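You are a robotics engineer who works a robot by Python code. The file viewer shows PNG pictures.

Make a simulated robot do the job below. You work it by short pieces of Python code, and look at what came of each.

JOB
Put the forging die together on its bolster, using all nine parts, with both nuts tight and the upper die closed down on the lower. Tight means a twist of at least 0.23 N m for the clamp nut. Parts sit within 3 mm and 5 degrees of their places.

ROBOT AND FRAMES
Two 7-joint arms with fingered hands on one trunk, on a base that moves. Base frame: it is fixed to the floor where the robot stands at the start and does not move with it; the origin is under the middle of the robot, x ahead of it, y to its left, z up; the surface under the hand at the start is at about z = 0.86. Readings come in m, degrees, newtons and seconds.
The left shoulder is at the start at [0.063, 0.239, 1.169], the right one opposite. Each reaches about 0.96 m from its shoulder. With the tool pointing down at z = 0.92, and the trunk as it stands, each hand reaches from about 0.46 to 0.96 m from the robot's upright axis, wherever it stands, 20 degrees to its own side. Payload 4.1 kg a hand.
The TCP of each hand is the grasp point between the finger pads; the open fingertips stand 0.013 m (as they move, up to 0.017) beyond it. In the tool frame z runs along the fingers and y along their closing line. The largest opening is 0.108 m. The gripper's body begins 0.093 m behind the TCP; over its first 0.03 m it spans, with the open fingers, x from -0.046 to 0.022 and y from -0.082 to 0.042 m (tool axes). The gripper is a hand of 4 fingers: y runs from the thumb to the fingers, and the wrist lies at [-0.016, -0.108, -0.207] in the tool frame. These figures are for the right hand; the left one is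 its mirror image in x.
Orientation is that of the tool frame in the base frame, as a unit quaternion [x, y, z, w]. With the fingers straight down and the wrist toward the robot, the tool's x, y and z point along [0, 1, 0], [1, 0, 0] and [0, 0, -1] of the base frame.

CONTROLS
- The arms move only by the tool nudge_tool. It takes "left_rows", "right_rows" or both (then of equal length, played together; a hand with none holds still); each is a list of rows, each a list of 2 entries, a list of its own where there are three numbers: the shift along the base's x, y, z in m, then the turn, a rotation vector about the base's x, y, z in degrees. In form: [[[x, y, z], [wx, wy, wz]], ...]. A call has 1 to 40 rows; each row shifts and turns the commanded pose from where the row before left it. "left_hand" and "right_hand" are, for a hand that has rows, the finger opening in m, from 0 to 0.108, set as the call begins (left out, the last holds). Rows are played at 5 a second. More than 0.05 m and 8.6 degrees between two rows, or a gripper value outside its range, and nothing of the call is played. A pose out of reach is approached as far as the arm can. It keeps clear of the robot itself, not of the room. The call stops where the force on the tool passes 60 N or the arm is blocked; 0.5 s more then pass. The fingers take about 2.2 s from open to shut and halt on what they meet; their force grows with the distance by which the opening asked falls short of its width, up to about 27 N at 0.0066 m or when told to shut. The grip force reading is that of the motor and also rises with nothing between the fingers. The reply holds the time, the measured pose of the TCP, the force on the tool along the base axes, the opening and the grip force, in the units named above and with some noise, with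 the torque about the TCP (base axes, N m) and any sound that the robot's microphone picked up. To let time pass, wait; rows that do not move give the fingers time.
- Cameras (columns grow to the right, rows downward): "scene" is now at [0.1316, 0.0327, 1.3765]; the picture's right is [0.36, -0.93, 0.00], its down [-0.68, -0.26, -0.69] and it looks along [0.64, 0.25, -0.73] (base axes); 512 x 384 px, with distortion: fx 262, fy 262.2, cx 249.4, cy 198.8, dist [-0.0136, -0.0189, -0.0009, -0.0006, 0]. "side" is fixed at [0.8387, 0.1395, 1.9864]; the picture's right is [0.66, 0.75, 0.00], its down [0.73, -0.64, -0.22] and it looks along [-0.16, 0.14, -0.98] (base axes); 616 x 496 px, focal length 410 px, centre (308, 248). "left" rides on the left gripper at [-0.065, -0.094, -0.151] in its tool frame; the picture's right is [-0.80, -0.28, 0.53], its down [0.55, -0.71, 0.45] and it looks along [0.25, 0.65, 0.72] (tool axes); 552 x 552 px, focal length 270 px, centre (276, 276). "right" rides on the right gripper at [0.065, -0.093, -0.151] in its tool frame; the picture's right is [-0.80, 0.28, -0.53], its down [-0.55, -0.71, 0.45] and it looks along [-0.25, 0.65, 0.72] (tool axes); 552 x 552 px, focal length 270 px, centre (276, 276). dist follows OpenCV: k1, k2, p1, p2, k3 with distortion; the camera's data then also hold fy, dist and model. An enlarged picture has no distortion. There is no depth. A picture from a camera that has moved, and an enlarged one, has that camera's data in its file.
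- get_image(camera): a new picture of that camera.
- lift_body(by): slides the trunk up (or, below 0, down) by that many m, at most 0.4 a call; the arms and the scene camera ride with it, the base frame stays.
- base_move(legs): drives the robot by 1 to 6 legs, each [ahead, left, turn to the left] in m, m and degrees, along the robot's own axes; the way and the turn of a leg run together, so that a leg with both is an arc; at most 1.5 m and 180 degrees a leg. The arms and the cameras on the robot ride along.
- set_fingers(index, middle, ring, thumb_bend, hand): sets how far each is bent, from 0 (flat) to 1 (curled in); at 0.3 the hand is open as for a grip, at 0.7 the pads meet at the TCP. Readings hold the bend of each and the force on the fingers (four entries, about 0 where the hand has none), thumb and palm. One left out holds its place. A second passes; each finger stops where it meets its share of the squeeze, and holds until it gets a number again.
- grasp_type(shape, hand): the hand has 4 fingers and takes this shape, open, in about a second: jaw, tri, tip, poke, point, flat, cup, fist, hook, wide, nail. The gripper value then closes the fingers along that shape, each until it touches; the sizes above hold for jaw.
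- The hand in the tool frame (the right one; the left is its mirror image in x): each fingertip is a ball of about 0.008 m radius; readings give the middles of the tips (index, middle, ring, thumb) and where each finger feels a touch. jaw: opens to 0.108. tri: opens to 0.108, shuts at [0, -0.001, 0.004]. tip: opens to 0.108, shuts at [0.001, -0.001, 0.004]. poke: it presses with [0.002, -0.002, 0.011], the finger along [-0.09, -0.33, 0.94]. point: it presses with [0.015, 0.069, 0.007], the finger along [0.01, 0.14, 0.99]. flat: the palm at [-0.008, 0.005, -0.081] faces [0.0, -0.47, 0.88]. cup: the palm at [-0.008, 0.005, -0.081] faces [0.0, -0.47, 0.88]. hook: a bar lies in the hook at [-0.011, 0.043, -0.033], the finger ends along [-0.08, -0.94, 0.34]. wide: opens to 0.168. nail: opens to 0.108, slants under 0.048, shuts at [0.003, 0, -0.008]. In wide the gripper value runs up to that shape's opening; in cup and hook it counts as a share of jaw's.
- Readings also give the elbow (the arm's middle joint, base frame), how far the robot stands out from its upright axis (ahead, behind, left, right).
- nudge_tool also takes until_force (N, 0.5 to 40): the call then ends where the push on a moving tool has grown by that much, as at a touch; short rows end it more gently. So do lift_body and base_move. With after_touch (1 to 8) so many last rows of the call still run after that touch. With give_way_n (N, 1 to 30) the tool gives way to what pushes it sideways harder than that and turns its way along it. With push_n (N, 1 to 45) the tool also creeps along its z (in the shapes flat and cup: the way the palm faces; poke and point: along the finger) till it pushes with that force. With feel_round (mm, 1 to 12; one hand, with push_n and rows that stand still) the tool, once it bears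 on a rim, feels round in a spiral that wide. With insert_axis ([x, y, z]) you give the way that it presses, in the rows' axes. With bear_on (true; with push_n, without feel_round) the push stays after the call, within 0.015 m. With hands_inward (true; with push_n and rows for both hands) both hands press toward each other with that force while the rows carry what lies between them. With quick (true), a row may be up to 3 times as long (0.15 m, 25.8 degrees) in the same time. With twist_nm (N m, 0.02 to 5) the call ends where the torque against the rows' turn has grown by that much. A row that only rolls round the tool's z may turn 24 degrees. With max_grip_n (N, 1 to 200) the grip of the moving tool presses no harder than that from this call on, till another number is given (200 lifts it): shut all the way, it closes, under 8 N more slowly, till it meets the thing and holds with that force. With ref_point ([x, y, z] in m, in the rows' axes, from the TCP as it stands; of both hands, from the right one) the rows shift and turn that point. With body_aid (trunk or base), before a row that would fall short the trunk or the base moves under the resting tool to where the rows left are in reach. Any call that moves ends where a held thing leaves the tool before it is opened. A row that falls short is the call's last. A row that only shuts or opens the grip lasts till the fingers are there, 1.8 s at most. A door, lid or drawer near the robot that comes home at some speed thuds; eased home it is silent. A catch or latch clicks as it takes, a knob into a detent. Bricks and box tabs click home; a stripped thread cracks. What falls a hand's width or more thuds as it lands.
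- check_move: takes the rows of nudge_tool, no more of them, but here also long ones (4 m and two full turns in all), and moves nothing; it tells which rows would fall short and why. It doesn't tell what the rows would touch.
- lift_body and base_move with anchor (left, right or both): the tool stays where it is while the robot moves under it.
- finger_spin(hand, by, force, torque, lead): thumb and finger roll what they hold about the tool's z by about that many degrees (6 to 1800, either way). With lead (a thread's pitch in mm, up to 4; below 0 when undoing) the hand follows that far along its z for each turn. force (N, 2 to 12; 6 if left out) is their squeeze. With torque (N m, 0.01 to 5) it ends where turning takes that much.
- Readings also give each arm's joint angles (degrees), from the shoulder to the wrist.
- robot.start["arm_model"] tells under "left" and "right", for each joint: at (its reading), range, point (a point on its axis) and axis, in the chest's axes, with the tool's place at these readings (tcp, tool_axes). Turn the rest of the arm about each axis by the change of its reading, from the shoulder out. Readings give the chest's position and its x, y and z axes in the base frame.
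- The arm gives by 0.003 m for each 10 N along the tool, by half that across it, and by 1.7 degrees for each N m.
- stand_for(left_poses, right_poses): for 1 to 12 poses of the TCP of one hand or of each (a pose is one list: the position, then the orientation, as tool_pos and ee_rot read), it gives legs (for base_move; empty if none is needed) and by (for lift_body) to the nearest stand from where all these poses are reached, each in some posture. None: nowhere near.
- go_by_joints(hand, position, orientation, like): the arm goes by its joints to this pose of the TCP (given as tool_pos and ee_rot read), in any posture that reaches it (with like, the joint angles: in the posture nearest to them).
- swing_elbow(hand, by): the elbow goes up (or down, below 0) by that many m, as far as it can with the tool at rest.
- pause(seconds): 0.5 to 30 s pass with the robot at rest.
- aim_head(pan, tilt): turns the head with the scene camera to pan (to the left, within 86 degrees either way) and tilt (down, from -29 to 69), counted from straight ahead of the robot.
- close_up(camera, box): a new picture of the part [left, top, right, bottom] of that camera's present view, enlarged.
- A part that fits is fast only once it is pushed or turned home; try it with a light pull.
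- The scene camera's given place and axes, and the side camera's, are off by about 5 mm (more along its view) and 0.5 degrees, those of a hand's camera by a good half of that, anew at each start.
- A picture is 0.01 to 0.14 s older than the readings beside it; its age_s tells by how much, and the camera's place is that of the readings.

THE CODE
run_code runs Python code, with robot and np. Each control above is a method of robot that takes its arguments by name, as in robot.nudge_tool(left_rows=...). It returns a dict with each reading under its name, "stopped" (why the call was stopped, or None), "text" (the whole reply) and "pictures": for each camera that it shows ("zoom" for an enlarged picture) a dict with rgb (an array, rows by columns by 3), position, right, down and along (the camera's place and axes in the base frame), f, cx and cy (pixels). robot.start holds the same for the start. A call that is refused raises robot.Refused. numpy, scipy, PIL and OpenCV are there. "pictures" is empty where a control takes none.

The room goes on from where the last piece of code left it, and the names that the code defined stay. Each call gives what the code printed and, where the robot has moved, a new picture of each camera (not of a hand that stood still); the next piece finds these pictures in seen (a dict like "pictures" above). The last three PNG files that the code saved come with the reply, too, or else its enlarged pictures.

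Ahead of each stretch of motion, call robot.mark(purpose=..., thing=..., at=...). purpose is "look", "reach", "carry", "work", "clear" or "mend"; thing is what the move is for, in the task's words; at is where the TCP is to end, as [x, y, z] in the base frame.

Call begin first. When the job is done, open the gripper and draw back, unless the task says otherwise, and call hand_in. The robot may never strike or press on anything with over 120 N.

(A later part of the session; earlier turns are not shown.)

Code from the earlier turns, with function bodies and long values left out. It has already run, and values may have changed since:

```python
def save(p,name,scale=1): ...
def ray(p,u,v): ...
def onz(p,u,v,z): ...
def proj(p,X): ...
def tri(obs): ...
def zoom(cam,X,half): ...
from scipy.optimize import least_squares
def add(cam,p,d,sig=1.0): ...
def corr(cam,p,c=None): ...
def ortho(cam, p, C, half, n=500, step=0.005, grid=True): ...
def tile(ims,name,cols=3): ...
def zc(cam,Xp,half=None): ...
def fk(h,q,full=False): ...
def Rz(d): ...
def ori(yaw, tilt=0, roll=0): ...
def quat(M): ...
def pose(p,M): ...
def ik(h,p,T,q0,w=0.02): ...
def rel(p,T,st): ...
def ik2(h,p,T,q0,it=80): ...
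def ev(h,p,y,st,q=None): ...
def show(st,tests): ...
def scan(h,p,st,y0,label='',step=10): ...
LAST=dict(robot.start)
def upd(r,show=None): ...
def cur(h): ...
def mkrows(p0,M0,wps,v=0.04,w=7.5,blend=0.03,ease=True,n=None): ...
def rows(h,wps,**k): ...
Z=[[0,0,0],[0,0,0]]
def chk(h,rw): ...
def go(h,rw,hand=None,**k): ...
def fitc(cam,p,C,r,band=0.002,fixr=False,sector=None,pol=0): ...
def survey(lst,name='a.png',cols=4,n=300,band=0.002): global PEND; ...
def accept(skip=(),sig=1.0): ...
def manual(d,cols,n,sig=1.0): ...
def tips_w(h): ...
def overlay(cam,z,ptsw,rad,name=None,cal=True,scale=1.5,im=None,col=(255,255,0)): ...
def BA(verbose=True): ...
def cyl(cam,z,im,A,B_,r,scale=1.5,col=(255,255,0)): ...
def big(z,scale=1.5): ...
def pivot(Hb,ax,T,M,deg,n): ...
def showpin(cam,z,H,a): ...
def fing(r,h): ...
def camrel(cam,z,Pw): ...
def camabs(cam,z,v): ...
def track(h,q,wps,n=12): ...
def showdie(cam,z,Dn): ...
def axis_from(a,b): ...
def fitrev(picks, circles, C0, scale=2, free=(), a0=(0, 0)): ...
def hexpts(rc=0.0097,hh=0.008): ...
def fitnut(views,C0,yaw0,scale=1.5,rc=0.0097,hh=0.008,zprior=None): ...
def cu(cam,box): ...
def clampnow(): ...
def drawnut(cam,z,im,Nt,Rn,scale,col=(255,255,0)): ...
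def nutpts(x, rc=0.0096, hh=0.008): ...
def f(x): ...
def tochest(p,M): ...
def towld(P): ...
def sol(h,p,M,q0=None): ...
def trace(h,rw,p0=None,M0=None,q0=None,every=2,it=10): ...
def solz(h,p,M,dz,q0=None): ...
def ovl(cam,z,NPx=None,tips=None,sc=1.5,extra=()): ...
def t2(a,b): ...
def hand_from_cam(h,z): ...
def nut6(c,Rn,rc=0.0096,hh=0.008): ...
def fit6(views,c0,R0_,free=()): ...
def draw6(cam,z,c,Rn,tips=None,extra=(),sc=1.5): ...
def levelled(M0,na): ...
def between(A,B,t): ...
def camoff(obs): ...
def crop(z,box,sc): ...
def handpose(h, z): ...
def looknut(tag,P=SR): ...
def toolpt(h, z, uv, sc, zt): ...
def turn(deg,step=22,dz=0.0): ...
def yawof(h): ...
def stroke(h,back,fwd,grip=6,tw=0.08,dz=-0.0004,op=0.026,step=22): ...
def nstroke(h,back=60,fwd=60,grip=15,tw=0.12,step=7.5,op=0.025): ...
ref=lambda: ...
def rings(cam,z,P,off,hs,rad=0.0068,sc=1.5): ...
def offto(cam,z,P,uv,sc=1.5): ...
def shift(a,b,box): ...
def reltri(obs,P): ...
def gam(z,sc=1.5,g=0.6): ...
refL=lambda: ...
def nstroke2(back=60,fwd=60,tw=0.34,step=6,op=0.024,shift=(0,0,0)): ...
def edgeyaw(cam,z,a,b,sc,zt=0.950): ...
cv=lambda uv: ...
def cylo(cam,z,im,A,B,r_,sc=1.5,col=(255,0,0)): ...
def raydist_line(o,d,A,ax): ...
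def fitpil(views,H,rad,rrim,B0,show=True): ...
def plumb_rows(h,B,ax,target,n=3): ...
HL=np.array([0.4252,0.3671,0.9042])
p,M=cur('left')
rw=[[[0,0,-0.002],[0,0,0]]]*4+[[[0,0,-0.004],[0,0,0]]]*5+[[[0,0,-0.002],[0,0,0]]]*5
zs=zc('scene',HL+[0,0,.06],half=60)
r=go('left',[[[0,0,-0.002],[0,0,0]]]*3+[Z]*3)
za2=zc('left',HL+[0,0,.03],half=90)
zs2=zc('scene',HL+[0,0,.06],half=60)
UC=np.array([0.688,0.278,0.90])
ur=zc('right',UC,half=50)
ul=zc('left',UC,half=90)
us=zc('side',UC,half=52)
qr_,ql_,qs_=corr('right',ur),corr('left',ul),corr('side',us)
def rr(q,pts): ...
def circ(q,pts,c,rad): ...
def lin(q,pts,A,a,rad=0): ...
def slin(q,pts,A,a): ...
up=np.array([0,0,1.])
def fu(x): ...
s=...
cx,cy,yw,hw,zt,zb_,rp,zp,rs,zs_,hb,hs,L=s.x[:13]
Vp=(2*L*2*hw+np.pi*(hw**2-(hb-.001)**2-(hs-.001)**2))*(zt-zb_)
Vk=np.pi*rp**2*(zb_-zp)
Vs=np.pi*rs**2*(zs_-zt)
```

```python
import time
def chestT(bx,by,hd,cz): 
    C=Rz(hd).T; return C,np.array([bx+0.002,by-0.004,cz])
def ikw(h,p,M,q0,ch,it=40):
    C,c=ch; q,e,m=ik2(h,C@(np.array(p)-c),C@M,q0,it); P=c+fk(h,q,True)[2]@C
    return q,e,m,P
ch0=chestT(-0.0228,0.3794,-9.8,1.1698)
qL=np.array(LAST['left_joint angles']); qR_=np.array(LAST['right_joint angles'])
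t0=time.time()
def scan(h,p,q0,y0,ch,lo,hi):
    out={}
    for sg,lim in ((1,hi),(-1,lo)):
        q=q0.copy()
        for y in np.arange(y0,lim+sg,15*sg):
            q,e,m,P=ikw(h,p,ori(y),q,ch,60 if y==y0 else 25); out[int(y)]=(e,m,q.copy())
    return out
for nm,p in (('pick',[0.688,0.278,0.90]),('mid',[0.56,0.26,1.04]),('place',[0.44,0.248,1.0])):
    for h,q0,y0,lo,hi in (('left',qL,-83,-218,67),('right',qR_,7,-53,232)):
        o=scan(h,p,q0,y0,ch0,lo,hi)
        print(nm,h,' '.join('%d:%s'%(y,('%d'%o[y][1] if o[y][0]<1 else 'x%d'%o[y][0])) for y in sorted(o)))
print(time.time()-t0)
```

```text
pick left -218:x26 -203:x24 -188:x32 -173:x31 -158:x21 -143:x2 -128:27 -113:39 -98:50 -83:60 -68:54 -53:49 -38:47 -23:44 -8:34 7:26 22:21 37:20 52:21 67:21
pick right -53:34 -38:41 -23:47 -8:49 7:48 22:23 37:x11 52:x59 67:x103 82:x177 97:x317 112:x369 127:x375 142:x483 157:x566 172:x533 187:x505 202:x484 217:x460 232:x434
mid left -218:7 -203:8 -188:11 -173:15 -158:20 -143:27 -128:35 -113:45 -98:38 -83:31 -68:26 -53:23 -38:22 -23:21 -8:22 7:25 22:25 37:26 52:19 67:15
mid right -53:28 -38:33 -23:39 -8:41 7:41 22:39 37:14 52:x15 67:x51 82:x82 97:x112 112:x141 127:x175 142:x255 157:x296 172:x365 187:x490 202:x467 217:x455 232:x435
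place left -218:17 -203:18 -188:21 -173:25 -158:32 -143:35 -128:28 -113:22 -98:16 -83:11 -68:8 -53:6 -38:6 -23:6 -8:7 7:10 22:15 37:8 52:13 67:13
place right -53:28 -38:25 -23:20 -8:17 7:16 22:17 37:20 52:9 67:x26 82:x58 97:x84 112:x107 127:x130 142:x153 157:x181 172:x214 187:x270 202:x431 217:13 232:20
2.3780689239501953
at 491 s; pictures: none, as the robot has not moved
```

```python
def segd(a,b,c,d):
    t=np.linspace(0,1,12)[:,None]; A=a+(b-a)*t; Bq=c+(d-c)*t
    return np.min(np.linalg.norm(A[:,None]-Bq[None],axis=2))
def caps(h,P,p,M):
    s=1 if h=='right' else -1; T=lambda x,y,z: p+M@np.array([s*x,y,z])
    return [('up',P[1],P[3],0.06),('fore',P[3],P[5],0.05),('wr',P[5],P[6],0.06),('hand',P[6],T(-0.01,0.0,-0.1),0.042),('fing',T(-0.012,0.04,-0.08),T(-0.01,0.03,0),0.03),('cam',T(0.065,-0.094,-0.151),T(0.065,-0.11,-0.17),0.025)]
def gap(A,Bq):
    return min((segd(a[1],a[2],b[1],b[2])-a[3]-b[3],a[0]+'/'+b[0]) for a in A for b in Bq)
def two(c,ang,d,ch,qs,flipL,it=30):
    # ang: heading of the plate's normal at start =7 ; left hand at +a
    a=Rz(ang)@np.array([0,1.,0]); out=[]
    for h,sg,yw_,q0 in (('left',1,ang+(180 if flipL else 0),qs[0]),('right',-1,ang+(0 if flipL else 180),qs[1])):
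        p=np.array(c)+sg*d*a; M=ori(yw_); q,e,m,P=ikw(h,p,M,q0,ch,it); out.append((q,e,m,P,caps(h,P,p,M)))
    return out,gap(out[0][4],out[1][4])
qn=np.array([70,80,-52,110,125,-70,-40.])
def sweep(c,ch,d,angs,flipL,v=True):
    res={}
    mid=angs[len(angs)//2]
    for seq in ([x for x in angs if x>=mid],[x for x in angs if x<=mid][::-1]):
        qs=[qn,qn]
        for k,an in enumerate(seq):
            o,g=two(c,an,d,ch,qs,flipL,80 if k==0 else 25); qs=[o[0][0],o[1][0]]; res[an]=(o,g)
    for an in angs:
        o,g=res[an]; print('  %4d L %s R %s gap %3.0f %s'%(an,*[('%3d'%x[2] if x[1]<1 else 'x%d'%x[1]) for x in o],g[0]*1000,g[1]), np.round(o[0][0]) if v else '', np.round(o[1][0]) if v else '')
    return res
for xr,dz,d in ((0.55,0.27,0.10),(0.55,0.27,0.05),(0.47,0.27,0.05),(0.62,0.27,0.05)):
    print('x',xr,'dz',dz,'d',d); sweep([xr,0,1.0],chestT(0,0.004,0,1.0+dz),d,list(range(0,181,20))[:4]+[75,90,105,120,135,150,165,180],True)
```

```text
x 0.55 dz 0.27 d 0.1
     0 L  20 R  10 gap  97 fing/cam [  86.   39.  -83.   90.  127.  -95. -114.] [ 60.  48. -72. 133.  33. -94.  93.]
    20 L  27 R  16 gap  97 fing/cam [ 77.  45. -72. 101. 123. -88. -91.] [ 58.  51. -68. 127.  38. -76.  70.]
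    40 L  32 R  25 gap  97 fing/cam [ 72.  50. -69. 112. 119. -74. -70.] [ 62.  51. -68. 119.  50. -60.  45.]
    60 L  21 R  34 gap  97 fing/cam [ 72.  53. -72. 122. 109. -58. -45.] [ 67.  48. -69. 109.  69. -52.  17.]
    75 L  14 R  43 gap  97 fing/cam [ 72.  53. -75. 129.  93. -49. -20.] [ 70.  44. -68. 100.  85. -52.  -7.]
    90 L  10 R  52 gap  97 fing/cam [ 69.  51. -76. 133.  72. -49.   8.] [ 72.  38. -65.  91.  97. -59. -29.]
   105 L   9 R  47 gap  97 fing/cam [ 66.  46. -75. 134.  55. -56.  31.] [ 74.  31. -63.  82. 105. -68. -47.]
   120 L  10 R  38 gap  97 fing/cam [ 64.  40. -75. 134.  43. -67.  50.] [ 76.  25. -62.  73. 110. -76. -62.]
   135 L  13 R  30 gap  71 hand/fore [ 65.  34. -76. 131.  37. -77.  65.] [ 79.  19. -63.  66. 113. -84. -76.]
   150 L  17 R  24 gap  41 wr/fore [ 67.  29. -78. 126.  34. -85.  80.] [ 83.  15. -67.  62. 117. -91. -88.]
   165 L  22 R  20 gap   6 wr/fore [ 73.  25. -81. 121.  36. -91.  95.] [ 87.  12. -73.  61. 122. -95. -99.]
   180 L  22 R  18 gap -22 wr/fore [ 81.  23. -87. 115.  43. -93. 112.] [  91.   10.  -80.   63.  127.  -97. -110.]
x 0.55 dz 0.27 d 0.05
     0 L  20 R  13 gap  16 hand/hand [  86.   33.  -82.   86.  127.  -95. -112.] [ 66.  42. -78. 130.  35. -95.  99.]
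    20 L  26 R  16 gap  16 hand/hand [ 78.  38. -71.  94. 122. -89. -90.] [ 60.  45. -70. 127.  35. -81.  74.]
    40 L  37 R  21 gap  16 hand/hand [ 73.  42. -67. 103. 118. -77. -70.] [ 62.  47. -69. 123.  45. -65.  52.]
    60 L  31 R  27 gap  16 hand/hand [ 72.  47. -69. 112. 109. -63. -48.] [ 66.  48. -70. 117.  62. -54.  26.]
    75 L  24 R  33 gap  16 hand/hand [ 72.  49. -72. 119.  98. -53. -27.] [ 69.  46. -70. 111.  78. -51.   3.]
    90 L  19 R  40 gap  16 hand/hand [ 70.  49. -74. 124.  80. -49.  -2.] [ 71.  42. -68. 103.  92. -56. -20.]
   105 L  16 R  48 gap  16 hand/hand [ 66.  47. -73. 128.  63. -53.  22.] [ 72.  37. -65.  96. 103. -63. -40.]
   120 L  15 R  42 gap  16 hand/hand [ 64.  44. -73. 129.  49. -62.  42.] [ 74.  32. -64.  88. 109. -72. -56.]
   135 L  15 R  34 gap  16 hand/hand [ 63.  39. -73. 129.  40. -72.  59.] [ 76.  28. -65.  82. 114. -81. -70.]
   150 L  16 R  27 gap  16 hand/hand [ 64.  35. -74. 127.  35. -82.  74.] [ 80.  24. -68.  77. 118. -88. -83.]
   165 L  19 R  22 gap  16 hand/hand [ 68.  32. -78. 125.  34. -90.  90.] [ 84.  21. -73.  73. 123. -92. -96.]
   180 L  21 R  19 gap  16 hand/hand [ 77.  30. -85. 121.  40. -94. 109.] [  89.   18.  -81.   72.  127.  -95. -110.]
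x 0.47 dz 0.27 d 0.05
     0 L  35 R   1 gap  16 hand/hand [  94.   36. -108.   87.  -43.   80.   51.] [  62.   40.  -79.  142.   31. -107.  107.]
    20 L  36 R   4 gap  16 hand/hand [  95.   41. -111.   94.  -37.   66.   64.] [  45.   36.  -60.  139.   27. -100.   69.]
    40 L  29 R   7 gap  16 hand/hand [  99.   45. -118.  103.  -30.   48.   74.] [ 56.  48. -69. 136.  38. -74.  59.]
    60 L  18 R  13 gap  16 hand/hand [ 106.   46. -128.  114.  -17.   27.   79.] [ 61.  50. -70. 131.  52. -60.  37.]
    75 L  12 R  18 gap  16 hand/hand [ 110.   45. -135.  124.    8.    9.   67.] [ 65.  49. -71. 126.  67. -53.  16.]
    90 L  12 R  23 gap  16 hand/hand [ 106.   48. -128.  132.   21.   -9.   65.] [ 68.  47. -70. 120.  83. -52.  -6.]
   105 L   7 R  30 gap  16 hand/hand [  99.   48. -119.  136.   24.  -27.   72.] [ 70.  43. -68. 114.  96. -57. -26.]
   120 L   7 R  36 gap  16 hand/hand [ 105.   43. -125.  137.   13.  -36.  100.] [ 72.  39. -67. 108. 106. -65. -44.]
   135 L   6 R  41 gap  16 hand/hand [ 110.   37. -128.  137.   14.  -46.  119.] [ 74.  34. -67. 102. 112. -73. -58.]
   150 L   6 R  34 gap  16 hand/hand [ 111.   32. -125.  138.   24.  -56.  129.] [ 77.  30. -68.  98. 117. -80. -71.]
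   165 L   7 R  29 gap  16 hand/hand [ 107.   30. -117.  137.   36.  -69.  133.] [ 80.  26. -71.  95. 120. -86. -83.]
   180 L   9 R  25 gap  16 hand/hand [ 102.   28. -109.  134.   47.  -81.  138.] [ 85.  23. -76.  93. 124. -89. -95.]
x 0.62 dz 0.27 d 0.05
     0 L  15 R  26 gap  16 hand/hand [  91.   24.  -89.   62.  130. -100. -126.] [ 66.  40. -73. 118.  36. -88.  90.]
    20 L  20 R  29 gap  16 hand/hand [  82.   31.  -74.   74.  124.  -94. -101.] [ 64.  43. -70. 115.  40. -73.  68.]
    40 L  30 R  34 gap  16 hand/hand [ 75.  36. -66.  85. 118. -85. -79.] [ 66.  45. -70. 110.  52. -59.  44.]
    60 L  44 R  41 gap  16 hand/hand [ 72.  41. -65.  96. 112. -71. -57.] [ 69.  44. -70. 102.  71. -51.  14.]
    75 L  40 R  49 gap  16 hand/hand [ 72.  44. -68. 104. 104. -60. -38.] [ 71.  40. -68.  95.  87. -53. -10.]
    90 L  33 R  54 gap  16 hand/hand [ 71.  45. -71. 110.  91. -52. -15.] [ 72.  36. -64.  85.  99. -61. -33.]
   105 L  29 R  44 gap  16 hand/hand [ 69.  45. -72. 115.  73. -51.  10.] [ 74.  30. -62.  76. 106. -70. -52.]
   120 L  27 R  34 gap  16 hand/hand [ 68.  42. -72. 117.  57. -56.  33.] [ 77.  24. -61.  66. 111. -80. -68.]
   135 L  27 R  26 gap  16 hand/hand [ 66.  39. -72. 117.  46. -64.  51.] [ 80.  19. -63.  57. 114. -89. -83.]
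   150 L  28 R  19 gap  16 hand/hand [ 67.  35. -73. 116.  39. -74.  67.] [ 84.  14. -68.  49. 119. -96. -98.]
   165 L  31 R  14 gap  -3 wr/fore [ 69.  31. -74. 113.  37. -83.  81.] [  89.   10.  -78.   43.  125. -101. -114.]
   180 L  25 R  11 gap -37 wr/fore [ 73.  28. -78. 109.  39. -90.  96.] [  94.    6.  -88.   41.  132. -103. -128.]
at 491 s; pictures: none, as the robot has not moved
```

```python
C0=np.array([0.6881,0.2783,0.8947]); a0=Rz(7)@np.array([0,1.,0]); n0=Rz(7)@np.array([1.,0,0])
for uv in [(553,87),(522,122),(744,252),(715,225),(712,285),(685,258),(204,467),(175,500),(398,648),(368,614),(370,677),(342,650)]:
    w=onz(qs_,uv[0]/1.5,uv[1]/1.5,0.8947)-C0; print(uv,'a %.1f n %.1f'%(w@a0*1000,w@n0*1000))
for bx,by,hd in ((-0.0228,0.3794,-9.8),(0.02,0.38,-9.8),(0.02,0.30,-9.8),(0.0,0.3,-20),(0.02,0.2,-10),(0.02,0.15,0),(0.05,0.3,-10)):
    for cz in (1.17,1.10):
        o,g=two([0.6881,0.2783,0.892],7,0.10,chestT(bx,by,hd,cz),[np.array([86,39,-83,60,127,-95,-114.]),np.array([60,48,-72,110,33,-94,93.])],True,100)
        print(bx,by,hd,cz,[(np.round(x[0]).tolist(),round(x[1],1),round(x[2])) for x in o])
s=robot.get_image(camera='scene')['pictures']['scene']
a=cu('scene',[0,250,256,384]); b=cu('scene',[256,250,512,384]); c=cu('side',[140,80,300,220]); d=cu('left',[280,0,552,272])
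tile([gam(a,1.5,0.45),gam(b,1.5,0.45),gam(c,1.2,0.5),gam(d,1.2,0.5)],'a.png',2)
```

```text
(553, 87) a 86.6 n -39.3
(522, 122) a 71.8 n -39.0
(744, 252) a 86.1 n 39.1
(715, 225) a 86.6 n 26.9
(712, 285) a 71.7 n 38.5
(685, 258) a 72.6 n 26.8
(204, 467) a -73.2 n -39.6
(175, 500) a -86.5 n -39.4
(398, 648) a -75.1 n 40.8
(368, 614) a -73.4 n 27.2
(370, 677) a -87.1 n 40.3
(342, 650) a -86.7 n 28.6
-0.0228 0.3794 -9.8 1.17 [([89.0, 20.0, -91.0, 34.0, 132.0, -105.0, -132.0], np.float64(0.0), 10), ([68.0, 39.0, -71.0, 93.0, 47.0, -63.0, 58.0], np.float64(0.0), 51)]
-0.0228 0.3794 -9.8 1.1 [([96.0, 23.0, -97.0, 37.0, 141.0, -107.0, -130.0], np.float64(0.0), 8), ([75.0, 42.0, -70.0, 96.0, 53.0, -67.0, 57.0], np.float64(0.0), 48)]
0.02 0.38 -9.8 1.17 [([87.0, 31.0, -86.0, 60.0, 130.0, -97.0, -119.0], np.float64(0.0), 18), ([66.0, 43.0, -71.0, 103.0, 44.0, -66.0, 63.0], np.float64(0.0), 41)]
0.02 0.38 -9.8 1.1 [([94.0, 34.0, -88.0, 62.0, 136.0, -100.0, -118.0], np.float64(0.0), 15), ([73.0, 46.0, -70.0, 106.0, 51.0, -69.0, 63.0], np.float64(0.0), 38)]
0.02 0.3 -9.8 1.17 [([86.0, 41.0, -88.0, 69.0, 131.0, -96.0, -122.0], np.float64(0.0), 19), ([70.0, 35.0, -74.0, 100.0, 42.0, -70.0, 70.0], np.float64(0.0), 44)]
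0.02 0.3 -9.8 1.1 [([93.0, 44.0, -91.0, 70.0, 137.0, -99.0, -121.0], np.float64(0.0), 16), ([78.0, 38.0, -74.0, 103.0, 50.0, -72.0, 70.0], np.float64(0.0), 41)]
0.0 0.3 -20 1.17 [([81.0, 56.0, -87.0, 76.0, 130.0, -95.0, -121.0], np.float64(0.0), 20), ([76.0, 19.0, -76.0, 84.0, 46.0, -64.0, 61.0], np.float64(0.0), 42)]
0.0 0.3 -20 1.1 [([89.0, 58.0, -91.0, 77.0, 136.0, -98.0, -120.0], np.float64(0.0), 17), ([83.0, 22.0, -75.0, 87.0, 53.0, -67.0, 61.0], np.float64(0.0), 45)]
0.02 0.2 -10 1.17 [([85.0, 52.0, -93.0, 73.0, 131.0, -96.0, -129.0], np.float64(0.0), 19), ([75.0, 23.0, -78.0, 94.0, 41.0, -72.0, 76.0], np.float64(0.0), 43)]
0.02 0.2 -10 1.1 [([94.0, 54.0, -97.0, 74.0, 137.0, -99.0, -129.0], np.float64(0.0), 16), ([83.0, 26.0, -77.0, 97.0, 50.0, -74.0, 76.0], np.float64(0.0), 41)]
0.02 0.15 0 1.17 [([89.0, 37.0, -98.0, 58.0, 132.0, -101.0, -140.0], np.float64(0.0), 14), ([74.0, 30.0, -78.0, 99.0, 40.0, -77.0, 83.0], np.float64(0.0), 38)]
0.02 0.15 0 1.1 [([97.0, 39.0, -103.0, 60.0, 139.0, -103.0, -140.0], np.float64(0.0), 12), ([82.0, 33.0, -79.0, 102.0, 49.0, -78.0, 85.0], np.float64(0.0), 37)]
0.05 0.3 -10 1.17 [([84.0, 45.0, -86.0, 79.0, 130.0, -93.0, -117.0], np.float64(0.0), 22), ([69.0, 37.0, -75.0, 107.0, 40.0, -72.0, 73.0], np.float64(0.0), 37)]
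0.05 0.3 -10 1.1 [([91.0, 48.0, -88.0, 80.0, 136.0, -96.0, -115.0], np.float64(0.0), 19), ([77.0, 40.0, -75.0, 110.0, 49.0, -74.0, 74.0], np.float64(0.0), 34)]
at 491 s; pictures: a.png
```

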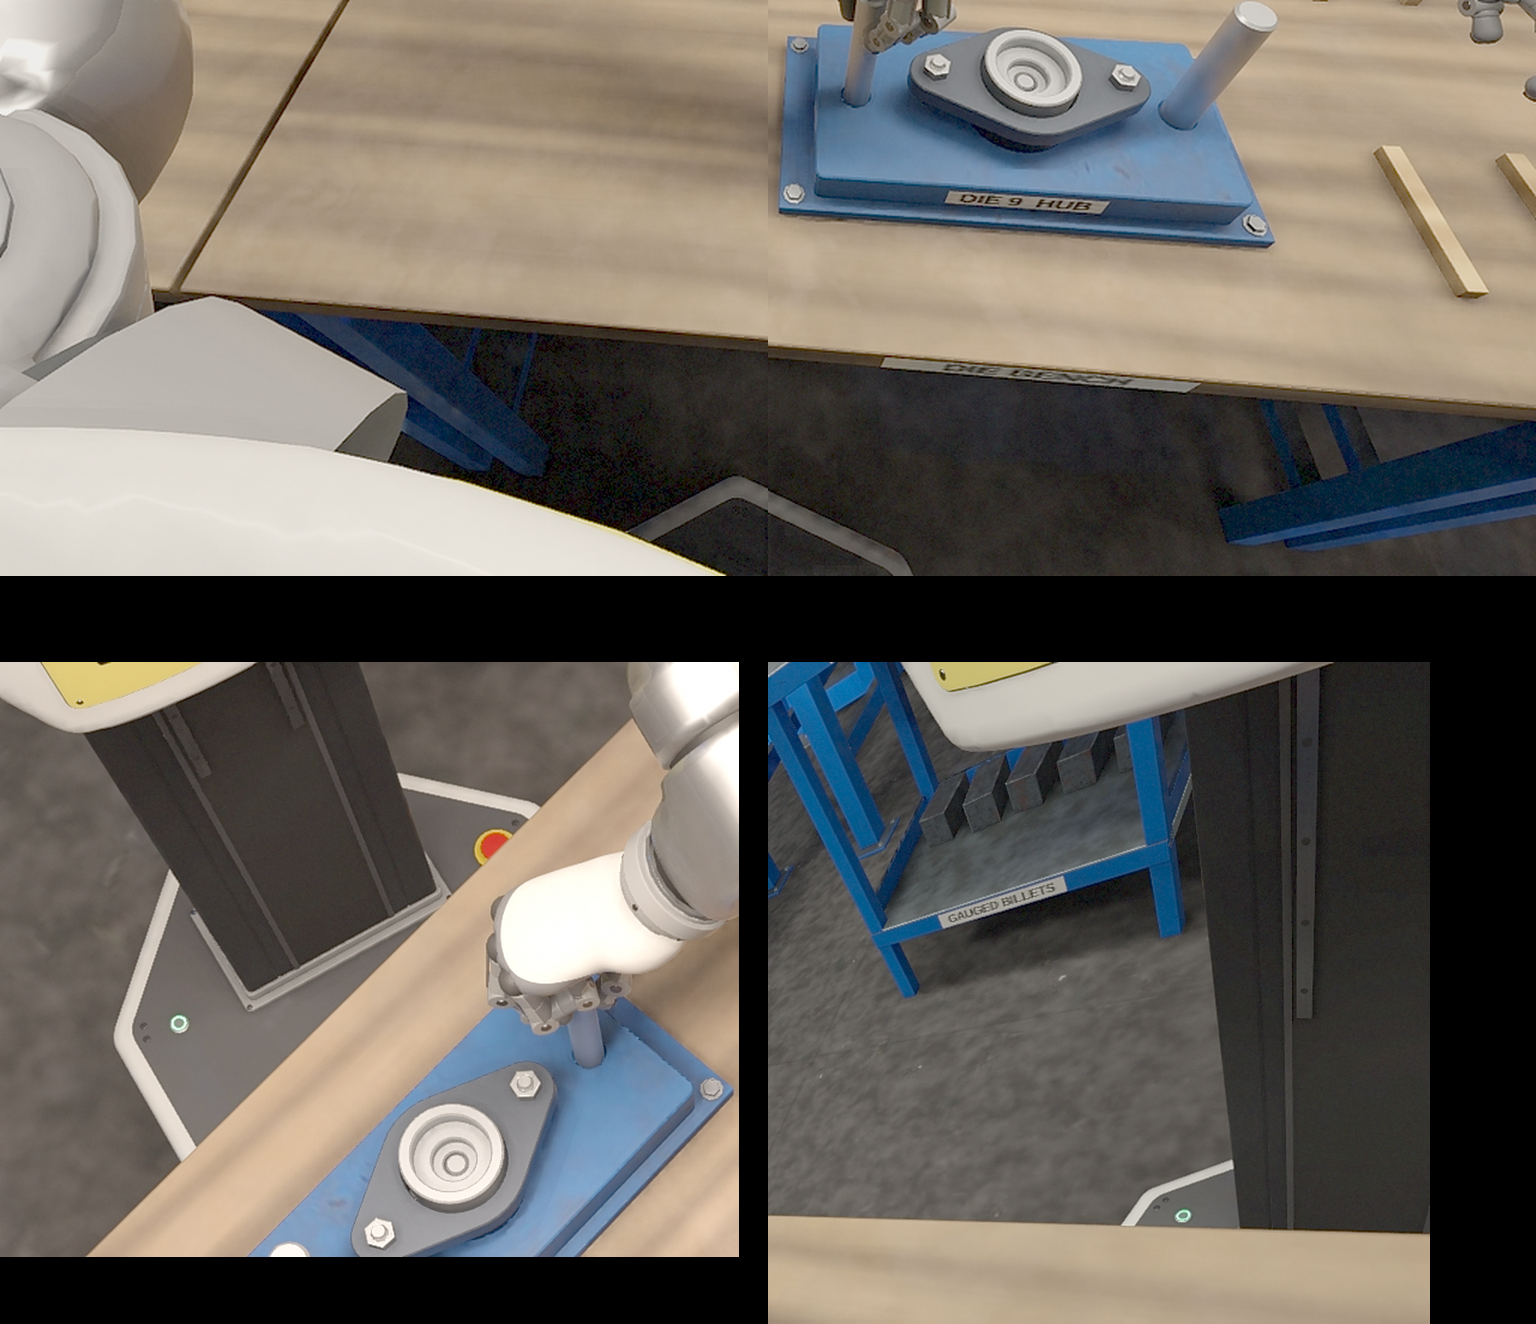

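```python
print('left leg',np.round(onz(corr('scene',a),530/1.5,470/1.5,0),2),'right leg',np.round(onz(corr('scene',b),(1235-768)/1.5,525/1.5,0),2),np.round(onz(corr('scene',b),(1295-768)/1.5,548/1.5,0),2))
print('cart legs',[np.round(onz(corr('left',d),(u-768)/1.2,(v-662)/1.2,0),2) for u,v in ((910,995),(1172,935))])
for z_ in (0.15,0.25): print('base corners',z_,[np.round(onz(corr('side',c),u/1.2,(v-662)/1.2,z_)[:2]-[-0.023,0.379],2) for u,v in ((114,1040),(530,802))],np.round(onz(corr('scene',a),738/1.5,477/1.5,z_)[:2]-[-0.023,0.379],2))
print('edge',np.round(onz(corr('scene',b),0,340/1.5,0.86),3),np.round(onz(corr('scene',b),767/1.5,410/1.5,0.86),3))
DCc=np.array([0.4397,0.248,0.0])
qe=[np.array([67,29,-78,126,34,-85,80.]),np.array([83,15,-67,62,117,-91,-88.])]
res=[]
for hd in (30,38,46):
  for xr in (0.48,0.53,0.58):
    for yr in (-0.12,-0.06,0,0.06):
        bxy=DCc-Rz(hd)@np.array([xr,yr,0]); ch=chestT(bxy[0],bxy[1],hd,1.315)
        o,g=two([0.4397,0.248,1.0],187,0.108,ch,qe,True,50)
        print(hd,xr,yr,np.round(bxy[:2],2),[('%3d'%x[2] if x[1]<1 else 'x%d'%x[1]) for x in o],round(g[0]*1000),g[1])
```

```text
left leg [0.23 0.77 0.  ] right leg [ 0.38 -0.3   0.  ] [ 0.37 -0.38  0.  ]
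cart legs [array([-0.94, -0.82,  0.  ]), array([-1.01, -0.16,  0.  ])]
base corners 0.15 [array([-0.21, -0.24]), array([-0.12,  0.3 ])] [0.29 0.06]
base corners 0.25 [array([-0.15, -0.24]), array([-0.07,  0.27])] [0.28 0.06]
edge [0.253 0.404 0.86 ] [ 0.306 -0.067  0.86 ]
30 0.48 -0.12 [-0.04  0.11] [' 27', ' 31'] 47 wr/up
30 0.48 -0.06 [-0.01  0.06] [' 21', ' 32'] 67 wr/up
30 0.48 0 [0.02 0.01] [' 13', ' 32'] 71 wr/fore
30 0.48 0.06 [ 0.05 -0.04] ['  7', ' 29'] 65 wr/fore
30 0.53 -0.12 [-0.08  0.09] [' 30', ' 27'] 35 wr/up
30 0.53 -0.06 [-0.05  0.03] [' 28', ' 27'] 40 wr/fore
30 0.53 0 [-0.02 -0.02] [' 20', ' 26'] 36 wr/fore
30 0.53 0.06 [ 0.01 -0.07] [' 13', ' 22'] 21 wr/fore
30 0.58 -0.12 [-0.12  0.06] [' 32', ' 22'] 2 wr/fore
30 0.58 -0.06 [-0.09  0.01] [' 34', ' 21'] -3 wr/fore
30 0.58 0 [-0.06 -0.04] [' 27', ' 16'] -28 wr/fore
30 0.58 0.06 [-0.03 -0.09] [' 21', 'x23'] -42 wr/fore
38 0.48 -0.12 [-0.01  0.05] [' 27', ' 34'] 69 wr/up
38 0.48 -0.06 [ 0.02 -0.  ] [' 18', ' 34'] 85 hand/fore
38 0.48 0 [ 0.06 -0.05] [' 11', ' 34'] 86 fore/fing
38 0.48 0.06 [ 0.1  -0.09] ['  5', ' 32'] 83 hand/fore
38 0.53 -0.12 [-0.05  0.02] [' 33', ' 29'] 54 wr/fore
38 0.53 -0.06 [-0.01 -0.03] [' 25', ' 29'] 57 wr/fore
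38 0.53 0 [ 0.02 -0.08] [' 17', ' 28'] 55 wr/fore
38 0.53 0.06 [ 0.06 -0.13] [' 11', ' 25'] 44 wr/fore
38 0.58 -0.12 [-0.09 -0.01] [' 35', ' 23'] 18 wr/fore
38 0.58 -0.06 [-0.05 -0.06] [' 32', ' 23'] 16 wr/fore
38 0.58 0 [-0.02 -0.11] [' 24', ' 19'] -5 wr/fore
38 0.58 0.06 [ 0.02 -0.16] [' 18', 'x20'] -22 wr/fore
46 0.48 -0.12 [ 0.02 -0.01] [' 24', ' 36'] 89 cam/up
46 0.48 -0.06 [ 0.06 -0.06] [' 16', ' 37'] 96 hand/fore
46 0.48 0 [ 0.11 -0.1 ] ['  9', ' 38'] 98 hand/fore
46 0.48 0.06 [ 0.15 -0.14] ['  5', ' 35'] 97 hand/fore
46 0.53 -0.12 [-0.01 -0.05] [' 30', ' 31'] 70 wr/fore
46 0.53 -0.06 [ 0.03 -0.09] [' 22', ' 32'] 76 wr/fore
46 0.53 0 [ 0.07 -0.13] [' 15', ' 32'] 76 hand/fore
46 0.53 0.06 [ 0.11 -0.17] ['  9', ' 28'] 69 wr/fore
46 0.58 -0.12 [-0.05 -0.09] [' 37', ' 25'] 35 wr/fore
46 0.58 -0.06 [-0.01 -0.13] [' 29', ' 25'] 35 wr/fore
46 0.58 0 [ 0.04 -0.17] [' 22', ' 23'] 24 wr/fore
46 0.58 0.06 [ 0.08 -0.21] [' 16', 'x16'] 2 wr/fore
at 491 s; pictures: none, as the robot has not moved
```

```python
S0=np.array([-0.0228,0.3794,-9.8]); S1=np.array([0.035,0.23,-8.]); S2=np.array([0.01,0.02,38.])
def ride(p,M,A,Bs): 
    Rr=Rz(Bs[2]-A[2]); return np.r_[Bs[:2],0]+Rr@(np.array(p)-np.r_[A[:2],0]),Rr@M
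dG=0.108
ch1=chestT(*S1,1.17)
o,g=two([0.6881,0.2783,0.892],7,dG,ch1,[np.array([86,39,-83,60,127,-95,-114.]),np.array([60,48,-72,110,33,-94,93.])],True,100)
print([(np.round(x[0]).tolist(),round(x[1],1),round(x[2])) for x in o],g)
o2,g=two([0.6881,0.2783,0.97],7,dG,ch1,[o[0][0],o[1][0]],True,100)
print([(np.round(x[0]).tolist(),round(x[1],1),round(x[2])) for x in o2],g)
print('right parked rides to',np.round(ride(*cur('right'),S0,S1)[0],3))
qa=np.array(LAST['right_joint angles']); qb=o2[1][0]
for t in np.linspace(0,1,11):
    p_,T_,P_,_=fk('right',qa+(qb-qa)*t,True); C,c=ch1; p_=c+p_@C; T_=C.T@T_; P_=c+P_@C
    print('%.1f'%t,np.round(p_,3),'z',np.round(T_[:,2],2),'wr',np.round(P_[5],2),'cam',np.round(p_+T_@[0.065,-0.094,-0.151],2))
# carry at S2
ch2=chestT(*S2,1.315); c2,_=ride([0.6881,0.2783,1.056],np.eye(3),S1,S2); an2=7+S2[2]-S1[2]; print(c2,an2)
qs=[o[0][0],o[1][0]]
for t in np.linspace(0,1,14):
    cc=c2+(np.array([0.4397,0.248,1.05])-c2)*t; an=an2+(187-an2)*t
    oo,g=two(cc,an,dG,ch2,qs,True,20); qs=[oo[0][0],oo[1][0]]
    print('%4d'%an,np.round(cc,2),[('%3d'%x[2] if x[1]<1 else 'x%d'%x[1]) for x in oo],round(g[0]*1000),g[1],np.round(qs[0]),np.round(qs[1]))
# lines of sight to the pillar tops at the end
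allc=oo[0][4]+oo[1][4]
for cam,o_ in (('side',np.array([0.8387,0.1395,1.9864])),('scene',ch2[1]+np.array([0.13,0.03,0.207])@ch2[0])):
    for nm,T_ in (('L',np.array([0.4252,0.3671,1.05])),('R',np.array([0.4543,0.129,1.05])),('C',np.array([0.44,0.248,1.0]))):
        ts=np.linspace(0,0.4 if cam=='side' else 1,40)[:,None]; Pts=T_+(o_-T_)*ts
        print(cam,nm,min((round(1000*(min(segd(x,x,k[1],k[2]) for x in Pts)-k[3])),('L','R')[i//6]+k[0]) for i,k in enumerate(allc)))
```

```text
[([85.0, 48.0, -91.0, 76.0, 130.0, -95.0, -126.0], np.float64(0.0), 20), ([72.0, 31.0, -77.0, 102.0, 40.0, -74.0, 77.0], np.float64(0.0), 41)] (np.float64(0.10996892382562531), 'hand/cam')
[([94.0, 51.0, -95.0, 77.0, 137.0, -99.0, -125.0], np.float64(0.0), 16), ([82.0, 35.0, -78.0, 105.0, 50.0, -74.0, 78.0], np.float64(0.0), 39)] (np.float64(0.10996892382562531), 'hand/cam')
right parked rides to [ 0.532 -0.163  0.999]
0.0 [ 0.529 -0.164  1.002] z [ 0.01 -0.   -1.  ] wr [ 0.43 -0.21  1.21] cam [ 0.42 -0.13  1.15]
0.1 [ 0.564 -0.056  1.05 ] z [ 0.02  0.51 -0.86] wr [ 0.45 -0.17  1.22] cam [ 0.47 -0.07  1.21]
0.2 [0.603 0.025 1.116] z [ 0.1   0.87 -0.47] wr [ 0.48 -0.14  1.23] cam [ 0.52 -0.06  1.27]
0.3 [0.647 0.072 1.182] z [0.28 0.96 0.  ] wr [ 0.5  -0.1   1.23] cam [ 0.57 -0.06  1.29]
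0.4 [0.697 0.086 1.227] z [0.54 0.76 0.37] wr [ 0.52 -0.07  1.24] cam [ 0.61 -0.08  1.27]
0.5 [0.743 0.082 1.237] z [0.81 0.37 0.46] wr [ 0.54 -0.03  1.24] cam [ 0.63 -0.07  1.23]
0.6 [0.778 0.075 1.209] z [ 0.97 -0.02  0.24] wr [0.56 0.   1.23] cam [ 0.63 -0.04  1.17]
0.7 [0.792 0.079 1.155] z [ 0.94 -0.28 -0.18] wr [0.57 0.04 1.22] cam [0.61 0.03 1.13]
0.8 [0.782 0.098 1.088] z [ 0.71 -0.33 -0.62] wr [0.59 0.07 1.21] cam [0.59 0.1  1.12]
0.9 [0.75  0.131 1.024] z [ 0.36 -0.21 -0.91] wr [0.59 0.1  1.2 ] cam [0.59 0.17 1.12]
1.0 [0.701 0.171 0.97 ] z [-0.  0. -1.] wr [0.6  0.14 1.18] cam [0.6  0.22 1.12]
[0.4289 0.5234 1.056 ] 53.0
  53 [0.43 0.52 1.06] [' 18', ' 40'] 110 hand/cam [  87.   49.  -91.   75.  132.  -97. -126.] [ 74.  31. -76. 102.  42. -74.  76.]
  63 [0.43 0.5  1.06] [' 26', ' 42'] 110 hand/cam [  86.   53.  -88.   86.  133.  -89. -112.] [ 74.  35. -76. 102.  46. -66.  65.]
  73 [0.43 0.48 1.06] [' 31', ' 43'] 110 hand/cam [ 83.  57. -85.  96. 133. -80. -98.] [ 74.  37. -76. 101.  52. -58.  52.]
  83 [0.43 0.46 1.05] [' 33', ' 44'] 110 hand/cam [ 81.  60. -82. 105. 130. -71. -83.] [ 75.  38. -76.  99.  60. -52.  38.]
  94 [0.43 0.44 1.05] [' 30', ' 47'] 110 hand/cam [ 80.  61. -81. 114. 125. -60. -68.] [ 76.  39. -76.  97.  70. -48.  22.]
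 104 [0.43 0.42 1.05] [' 21', ' 49'] 110 hand/cam [ 80.  62. -83. 122. 117. -50. -50.] [ 76.  39. -75.  94.  81. -48.   5.]
 114 [0.43 0.4  1.05] [' 14', ' 53'] 110 hand/cam [ 82.  60. -87. 130. 101. -40. -26.] [ 76.  38. -72.  91.  91. -51. -12.]
 125 [0.43 0.38 1.05] ['  9', ' 56'] 110 hand/cam [ 81.  57. -89. 135.  79. -37.   3.] [ 76.  36. -69.  88.  99. -56. -27.]
 135 [0.44 0.35 1.05] ['  7', ' 53'] 110 hand/cam [ 78.  52. -88. 137.  59. -43.  28.] [ 75.  35. -67.  86. 104. -61. -39.]
 145 [0.44 0.33 1.05] ['  6', ' 47'] 110 hand/cam [ 76.  45. -88. 137.  46. -51.  48.] [ 75.  33. -65.  84. 108. -67. -49.]
 156 [0.44 0.31 1.05] ['  7', ' 42'] 110 hand/cam [ 76.  38. -88. 136.  39. -61.  64.] [ 75.  32. -64.  84. 111. -73. -57.]
 166 [0.44 0.29 1.05] [' 10', ' 37'] 99 fing/fore [ 77.  30. -87. 134.  36. -72.  76.] [ 75.  31. -64.  85. 113. -78. -64.]
 176 [0.44 0.27 1.05] [' 13', ' 33'] 84 hand/fore [ 78.  23. -87. 130.  35. -81.  87.] [ 76.  31. -65.  87. 116. -82. -71.]
 187 [0.44 0.25 1.05] [' 18', ' 30'] 54 cam/up [ 81.  16. -88. 125.  37. -87.  98.] [ 77.  31. -67.  91. 118. -84. -77.]
side L (-29, 'Rfore')
side R (-35, 'Rfore')
side C (-38, 'Rfore')
scene L (-25, 'Lfore')
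scene R (-19, 'Lwr')
scene C (-1, 'Lfore')
at 491 s; pictures: none, as the robot has not moved
```

```python
PL=C0+dG*a0; PL[2]=0.96; PR=C0-dG*a0; PR[2]=0.97
pl0,Ml0=ride(PL,ori(-173),S1,S0); print(pl0,yawof(Ml0) if 'yawof' in globals() else '')
p,M=cur('left')
rw=[Z,Z]+rows('left',[(p+[0,0,0.065],M),([0.50,0.44,1.06],ori(-143)),(pl0+[-0.02,-0.01,0.04],ori(-170)),(pl0,Ml0)],v=0.035,w=7,blend=0.04)
r=chk('left',rw); trace('left',rw)
```

```text
Traceback (most recent call last):
  File "code190", line 2, in <module>
    pl0,Ml0=ride(PL,ori(-173),S1,S0); print(pl0,yawof(Ml0) if 'yawof' in globals() else '')
                                                ~~~~~^^^^^
  File "code118", line 5, in yawof
    def yawof(h): M=cur(h)[1]; return np.degrees(np.arctan2(M[1,1],M[0,1]))
                    ~~~^^^
  File "code19", line 12, in cur
    def cur(h): return np.array(LAST[h+'_tool_pos']),R.from_quat(LAST[h+'_ee_rot']).as_matrix()
                                     ~^~~~~~~~~~~~
numpy._core._exceptions._UFuncNoLoopError: ufunc 'add' did not contain a loop with signature matching types (dtype('float64'), dtype('<U9')) -> None
at 491 s; pictures: none, as the robot has not moved
```

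```python
pl0,Ml0=ride(PL,ori(-173),S1,S0); print(pl0)
p,M=cur('left')
rw=[Z,Z]+rows('left',[(p+[0,0,0.065],M),([0.50,0.44,1.06],ori(-143)),(pl0+[-0.02,-0.01,0.04],ori(-170)),(pl0,Ml0)],v=0.035,w=7,blend=0.04)
r=chk('left',rw); trace('left',rw)
```

```text
[0.6217 0.5147 0.96  ]
14 rows: every row is in reach
left fingertips at the last pose, as now bent (base frame): [[0.612, 0.523, 0.951], [0.615, 0.505, 0.951], [0.629, 0.488, 1.026], [0.64, 0.517, 0.953]]
0 [ 72.  60. -58. 131. 113. -62. -34.] e0.0 m13 elb [0.43 0.79 1.18] wr [0.5  0.45 1.2 ]
2 [ 73.  60. -57. 131. 114. -63. -34.] e0.0 m13 elb [0.43 0.79 1.19] wr [0.5  0.45 1.21]
4 [ 77.  62. -53. 127. 123. -69. -38.] e0.0 m17 elb [0.43 0.79 1.22] wr [0.51 0.46 1.26]
6 [ 76.  61. -51. 114. 131. -84. -58.] e0.0 m30 elb [0.43 0.79 1.21] wr [0.58 0.48 1.27]
8 [ 76.  58. -53. 101. 131. -98. -77.] e0.0 m17 elb [0.44 0.77 1.2 ] wr [0.64 0.5  1.25]
10 [  81.   56.  -65.   88.  130. -105. -100.] e0.0 m10 elb [0.45 0.75 1.22] wr [0.69 0.5  1.22]
12 [  86.   52.  -79.   79.  130. -104. -117.] e0.0 m11 elb [0.46 0.72 1.23] wr [0.73 0.51 1.18]
13 [  87.   52.  -82.   78.  130. -103. -120.] e0.0 m12 elb [0.47 0.71 1.23] wr [0.73 0.51 1.17]
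at 491 s; pictures: scene, side
```

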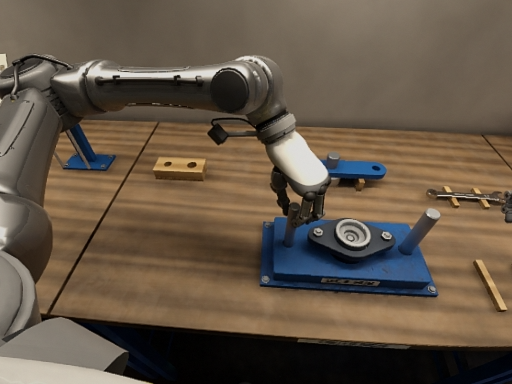

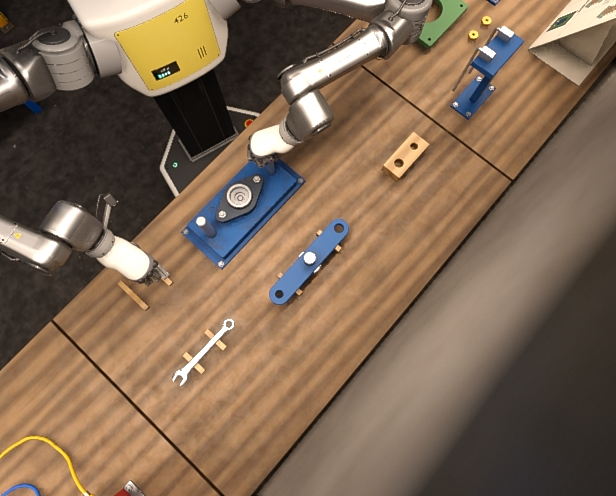

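```python
robot.mark(purpose='clear',thing='small guide pillar',at=pl0.tolist())
rw=[[[0,0,0.001],[0,0,0]],[[0,0,0.003],[0,0,0]]]+rows('left',[(p+[0,0,0.07],M),([0.50,0.44,1.06],ori(-143)),(pl0+[-0.02,-0.01,0.04],ori(-170)),(pl0,Ml0)],v=0.03,w=7,blend=0.035)
r=go('left',rw+[Z],hand=0.074); fing(r,'left')
za=zc('side',[0.44,0.248,0.96],half=90); zs=zc('scene',[0.44,0.248,0.96],half=110)
tile([gam(za,1.4),gam(zs,1.6)],'a.png')
```

```text
t 494.8 stop None left pos [0.6214, 0.5168, 0.9586] yaw -174.9 z [-0.003  0.003 -1.   ] F [0.2, -0.3, 0.9] M [0.01, 0.03, -0.01] open 0.0736 grip 0.0 q [82.3, 51.9, -73.4, 79.5, 126.7, -107.2, -116.2]
{'finger forces': [0.0, 0.0, 0.1, 0.0, 0.0, 0.0], 'fingertips': [[-0.0096, 0.0438, 0.0041], [0.0081, 0.0447, 0.0041], [0.0267, -0.0082, -0.06], [0.0049, -0.0453, 0.0031]]}
at 495 s; pictures: scene, left, side, a.png
```

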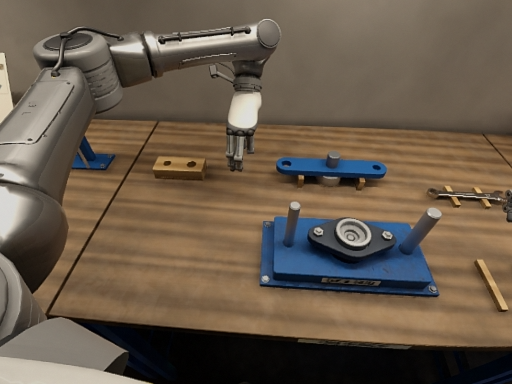

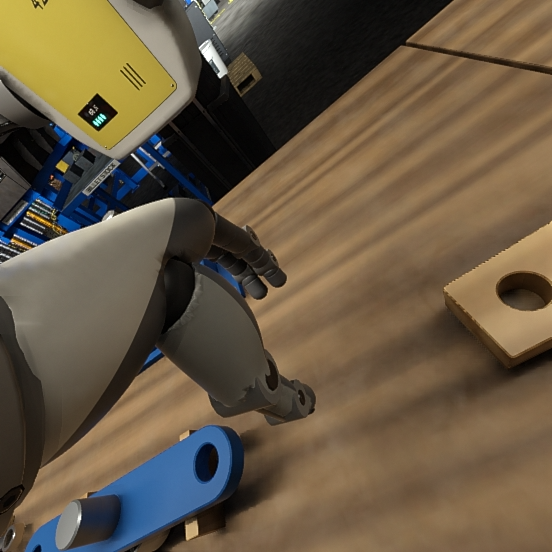

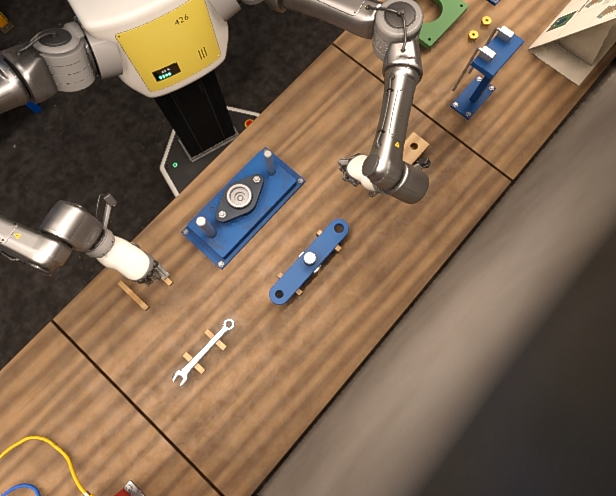

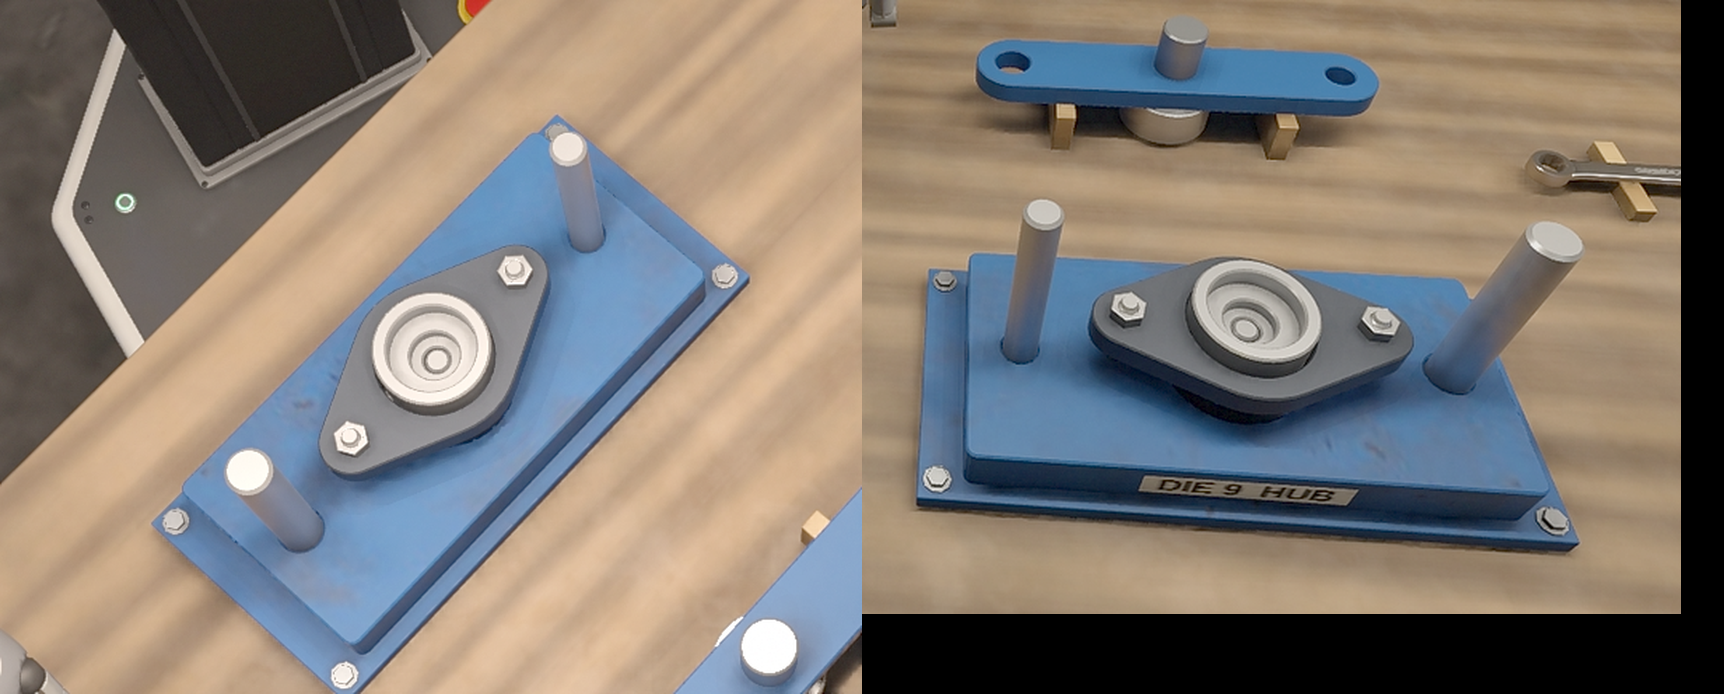

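```python
HR=np.array([0.4543,0.129,0.9042])
tl=[zc('side',HL+[0,0,.075],half=30),zc('scene',HL+[0,0,.065],half=40)]; tr=[zc('side',HR+[0,0,.075],half=30),zc('scene',HR+[0,0,.065],half=40)]
ims=[]
for zz,H_,rad in ((tl,HL,0.010),(tr,HR,0.0125)):
    for cam,z in zip(('side','scene'),zz):
        im=gam(z,1.5); cylo(cam,z,im,H_,H_+[0,0,0.118],rad); ims.append(im)
tile(ims,'a.png',2)
```

```text
at 495 s; pictures: a.png
```

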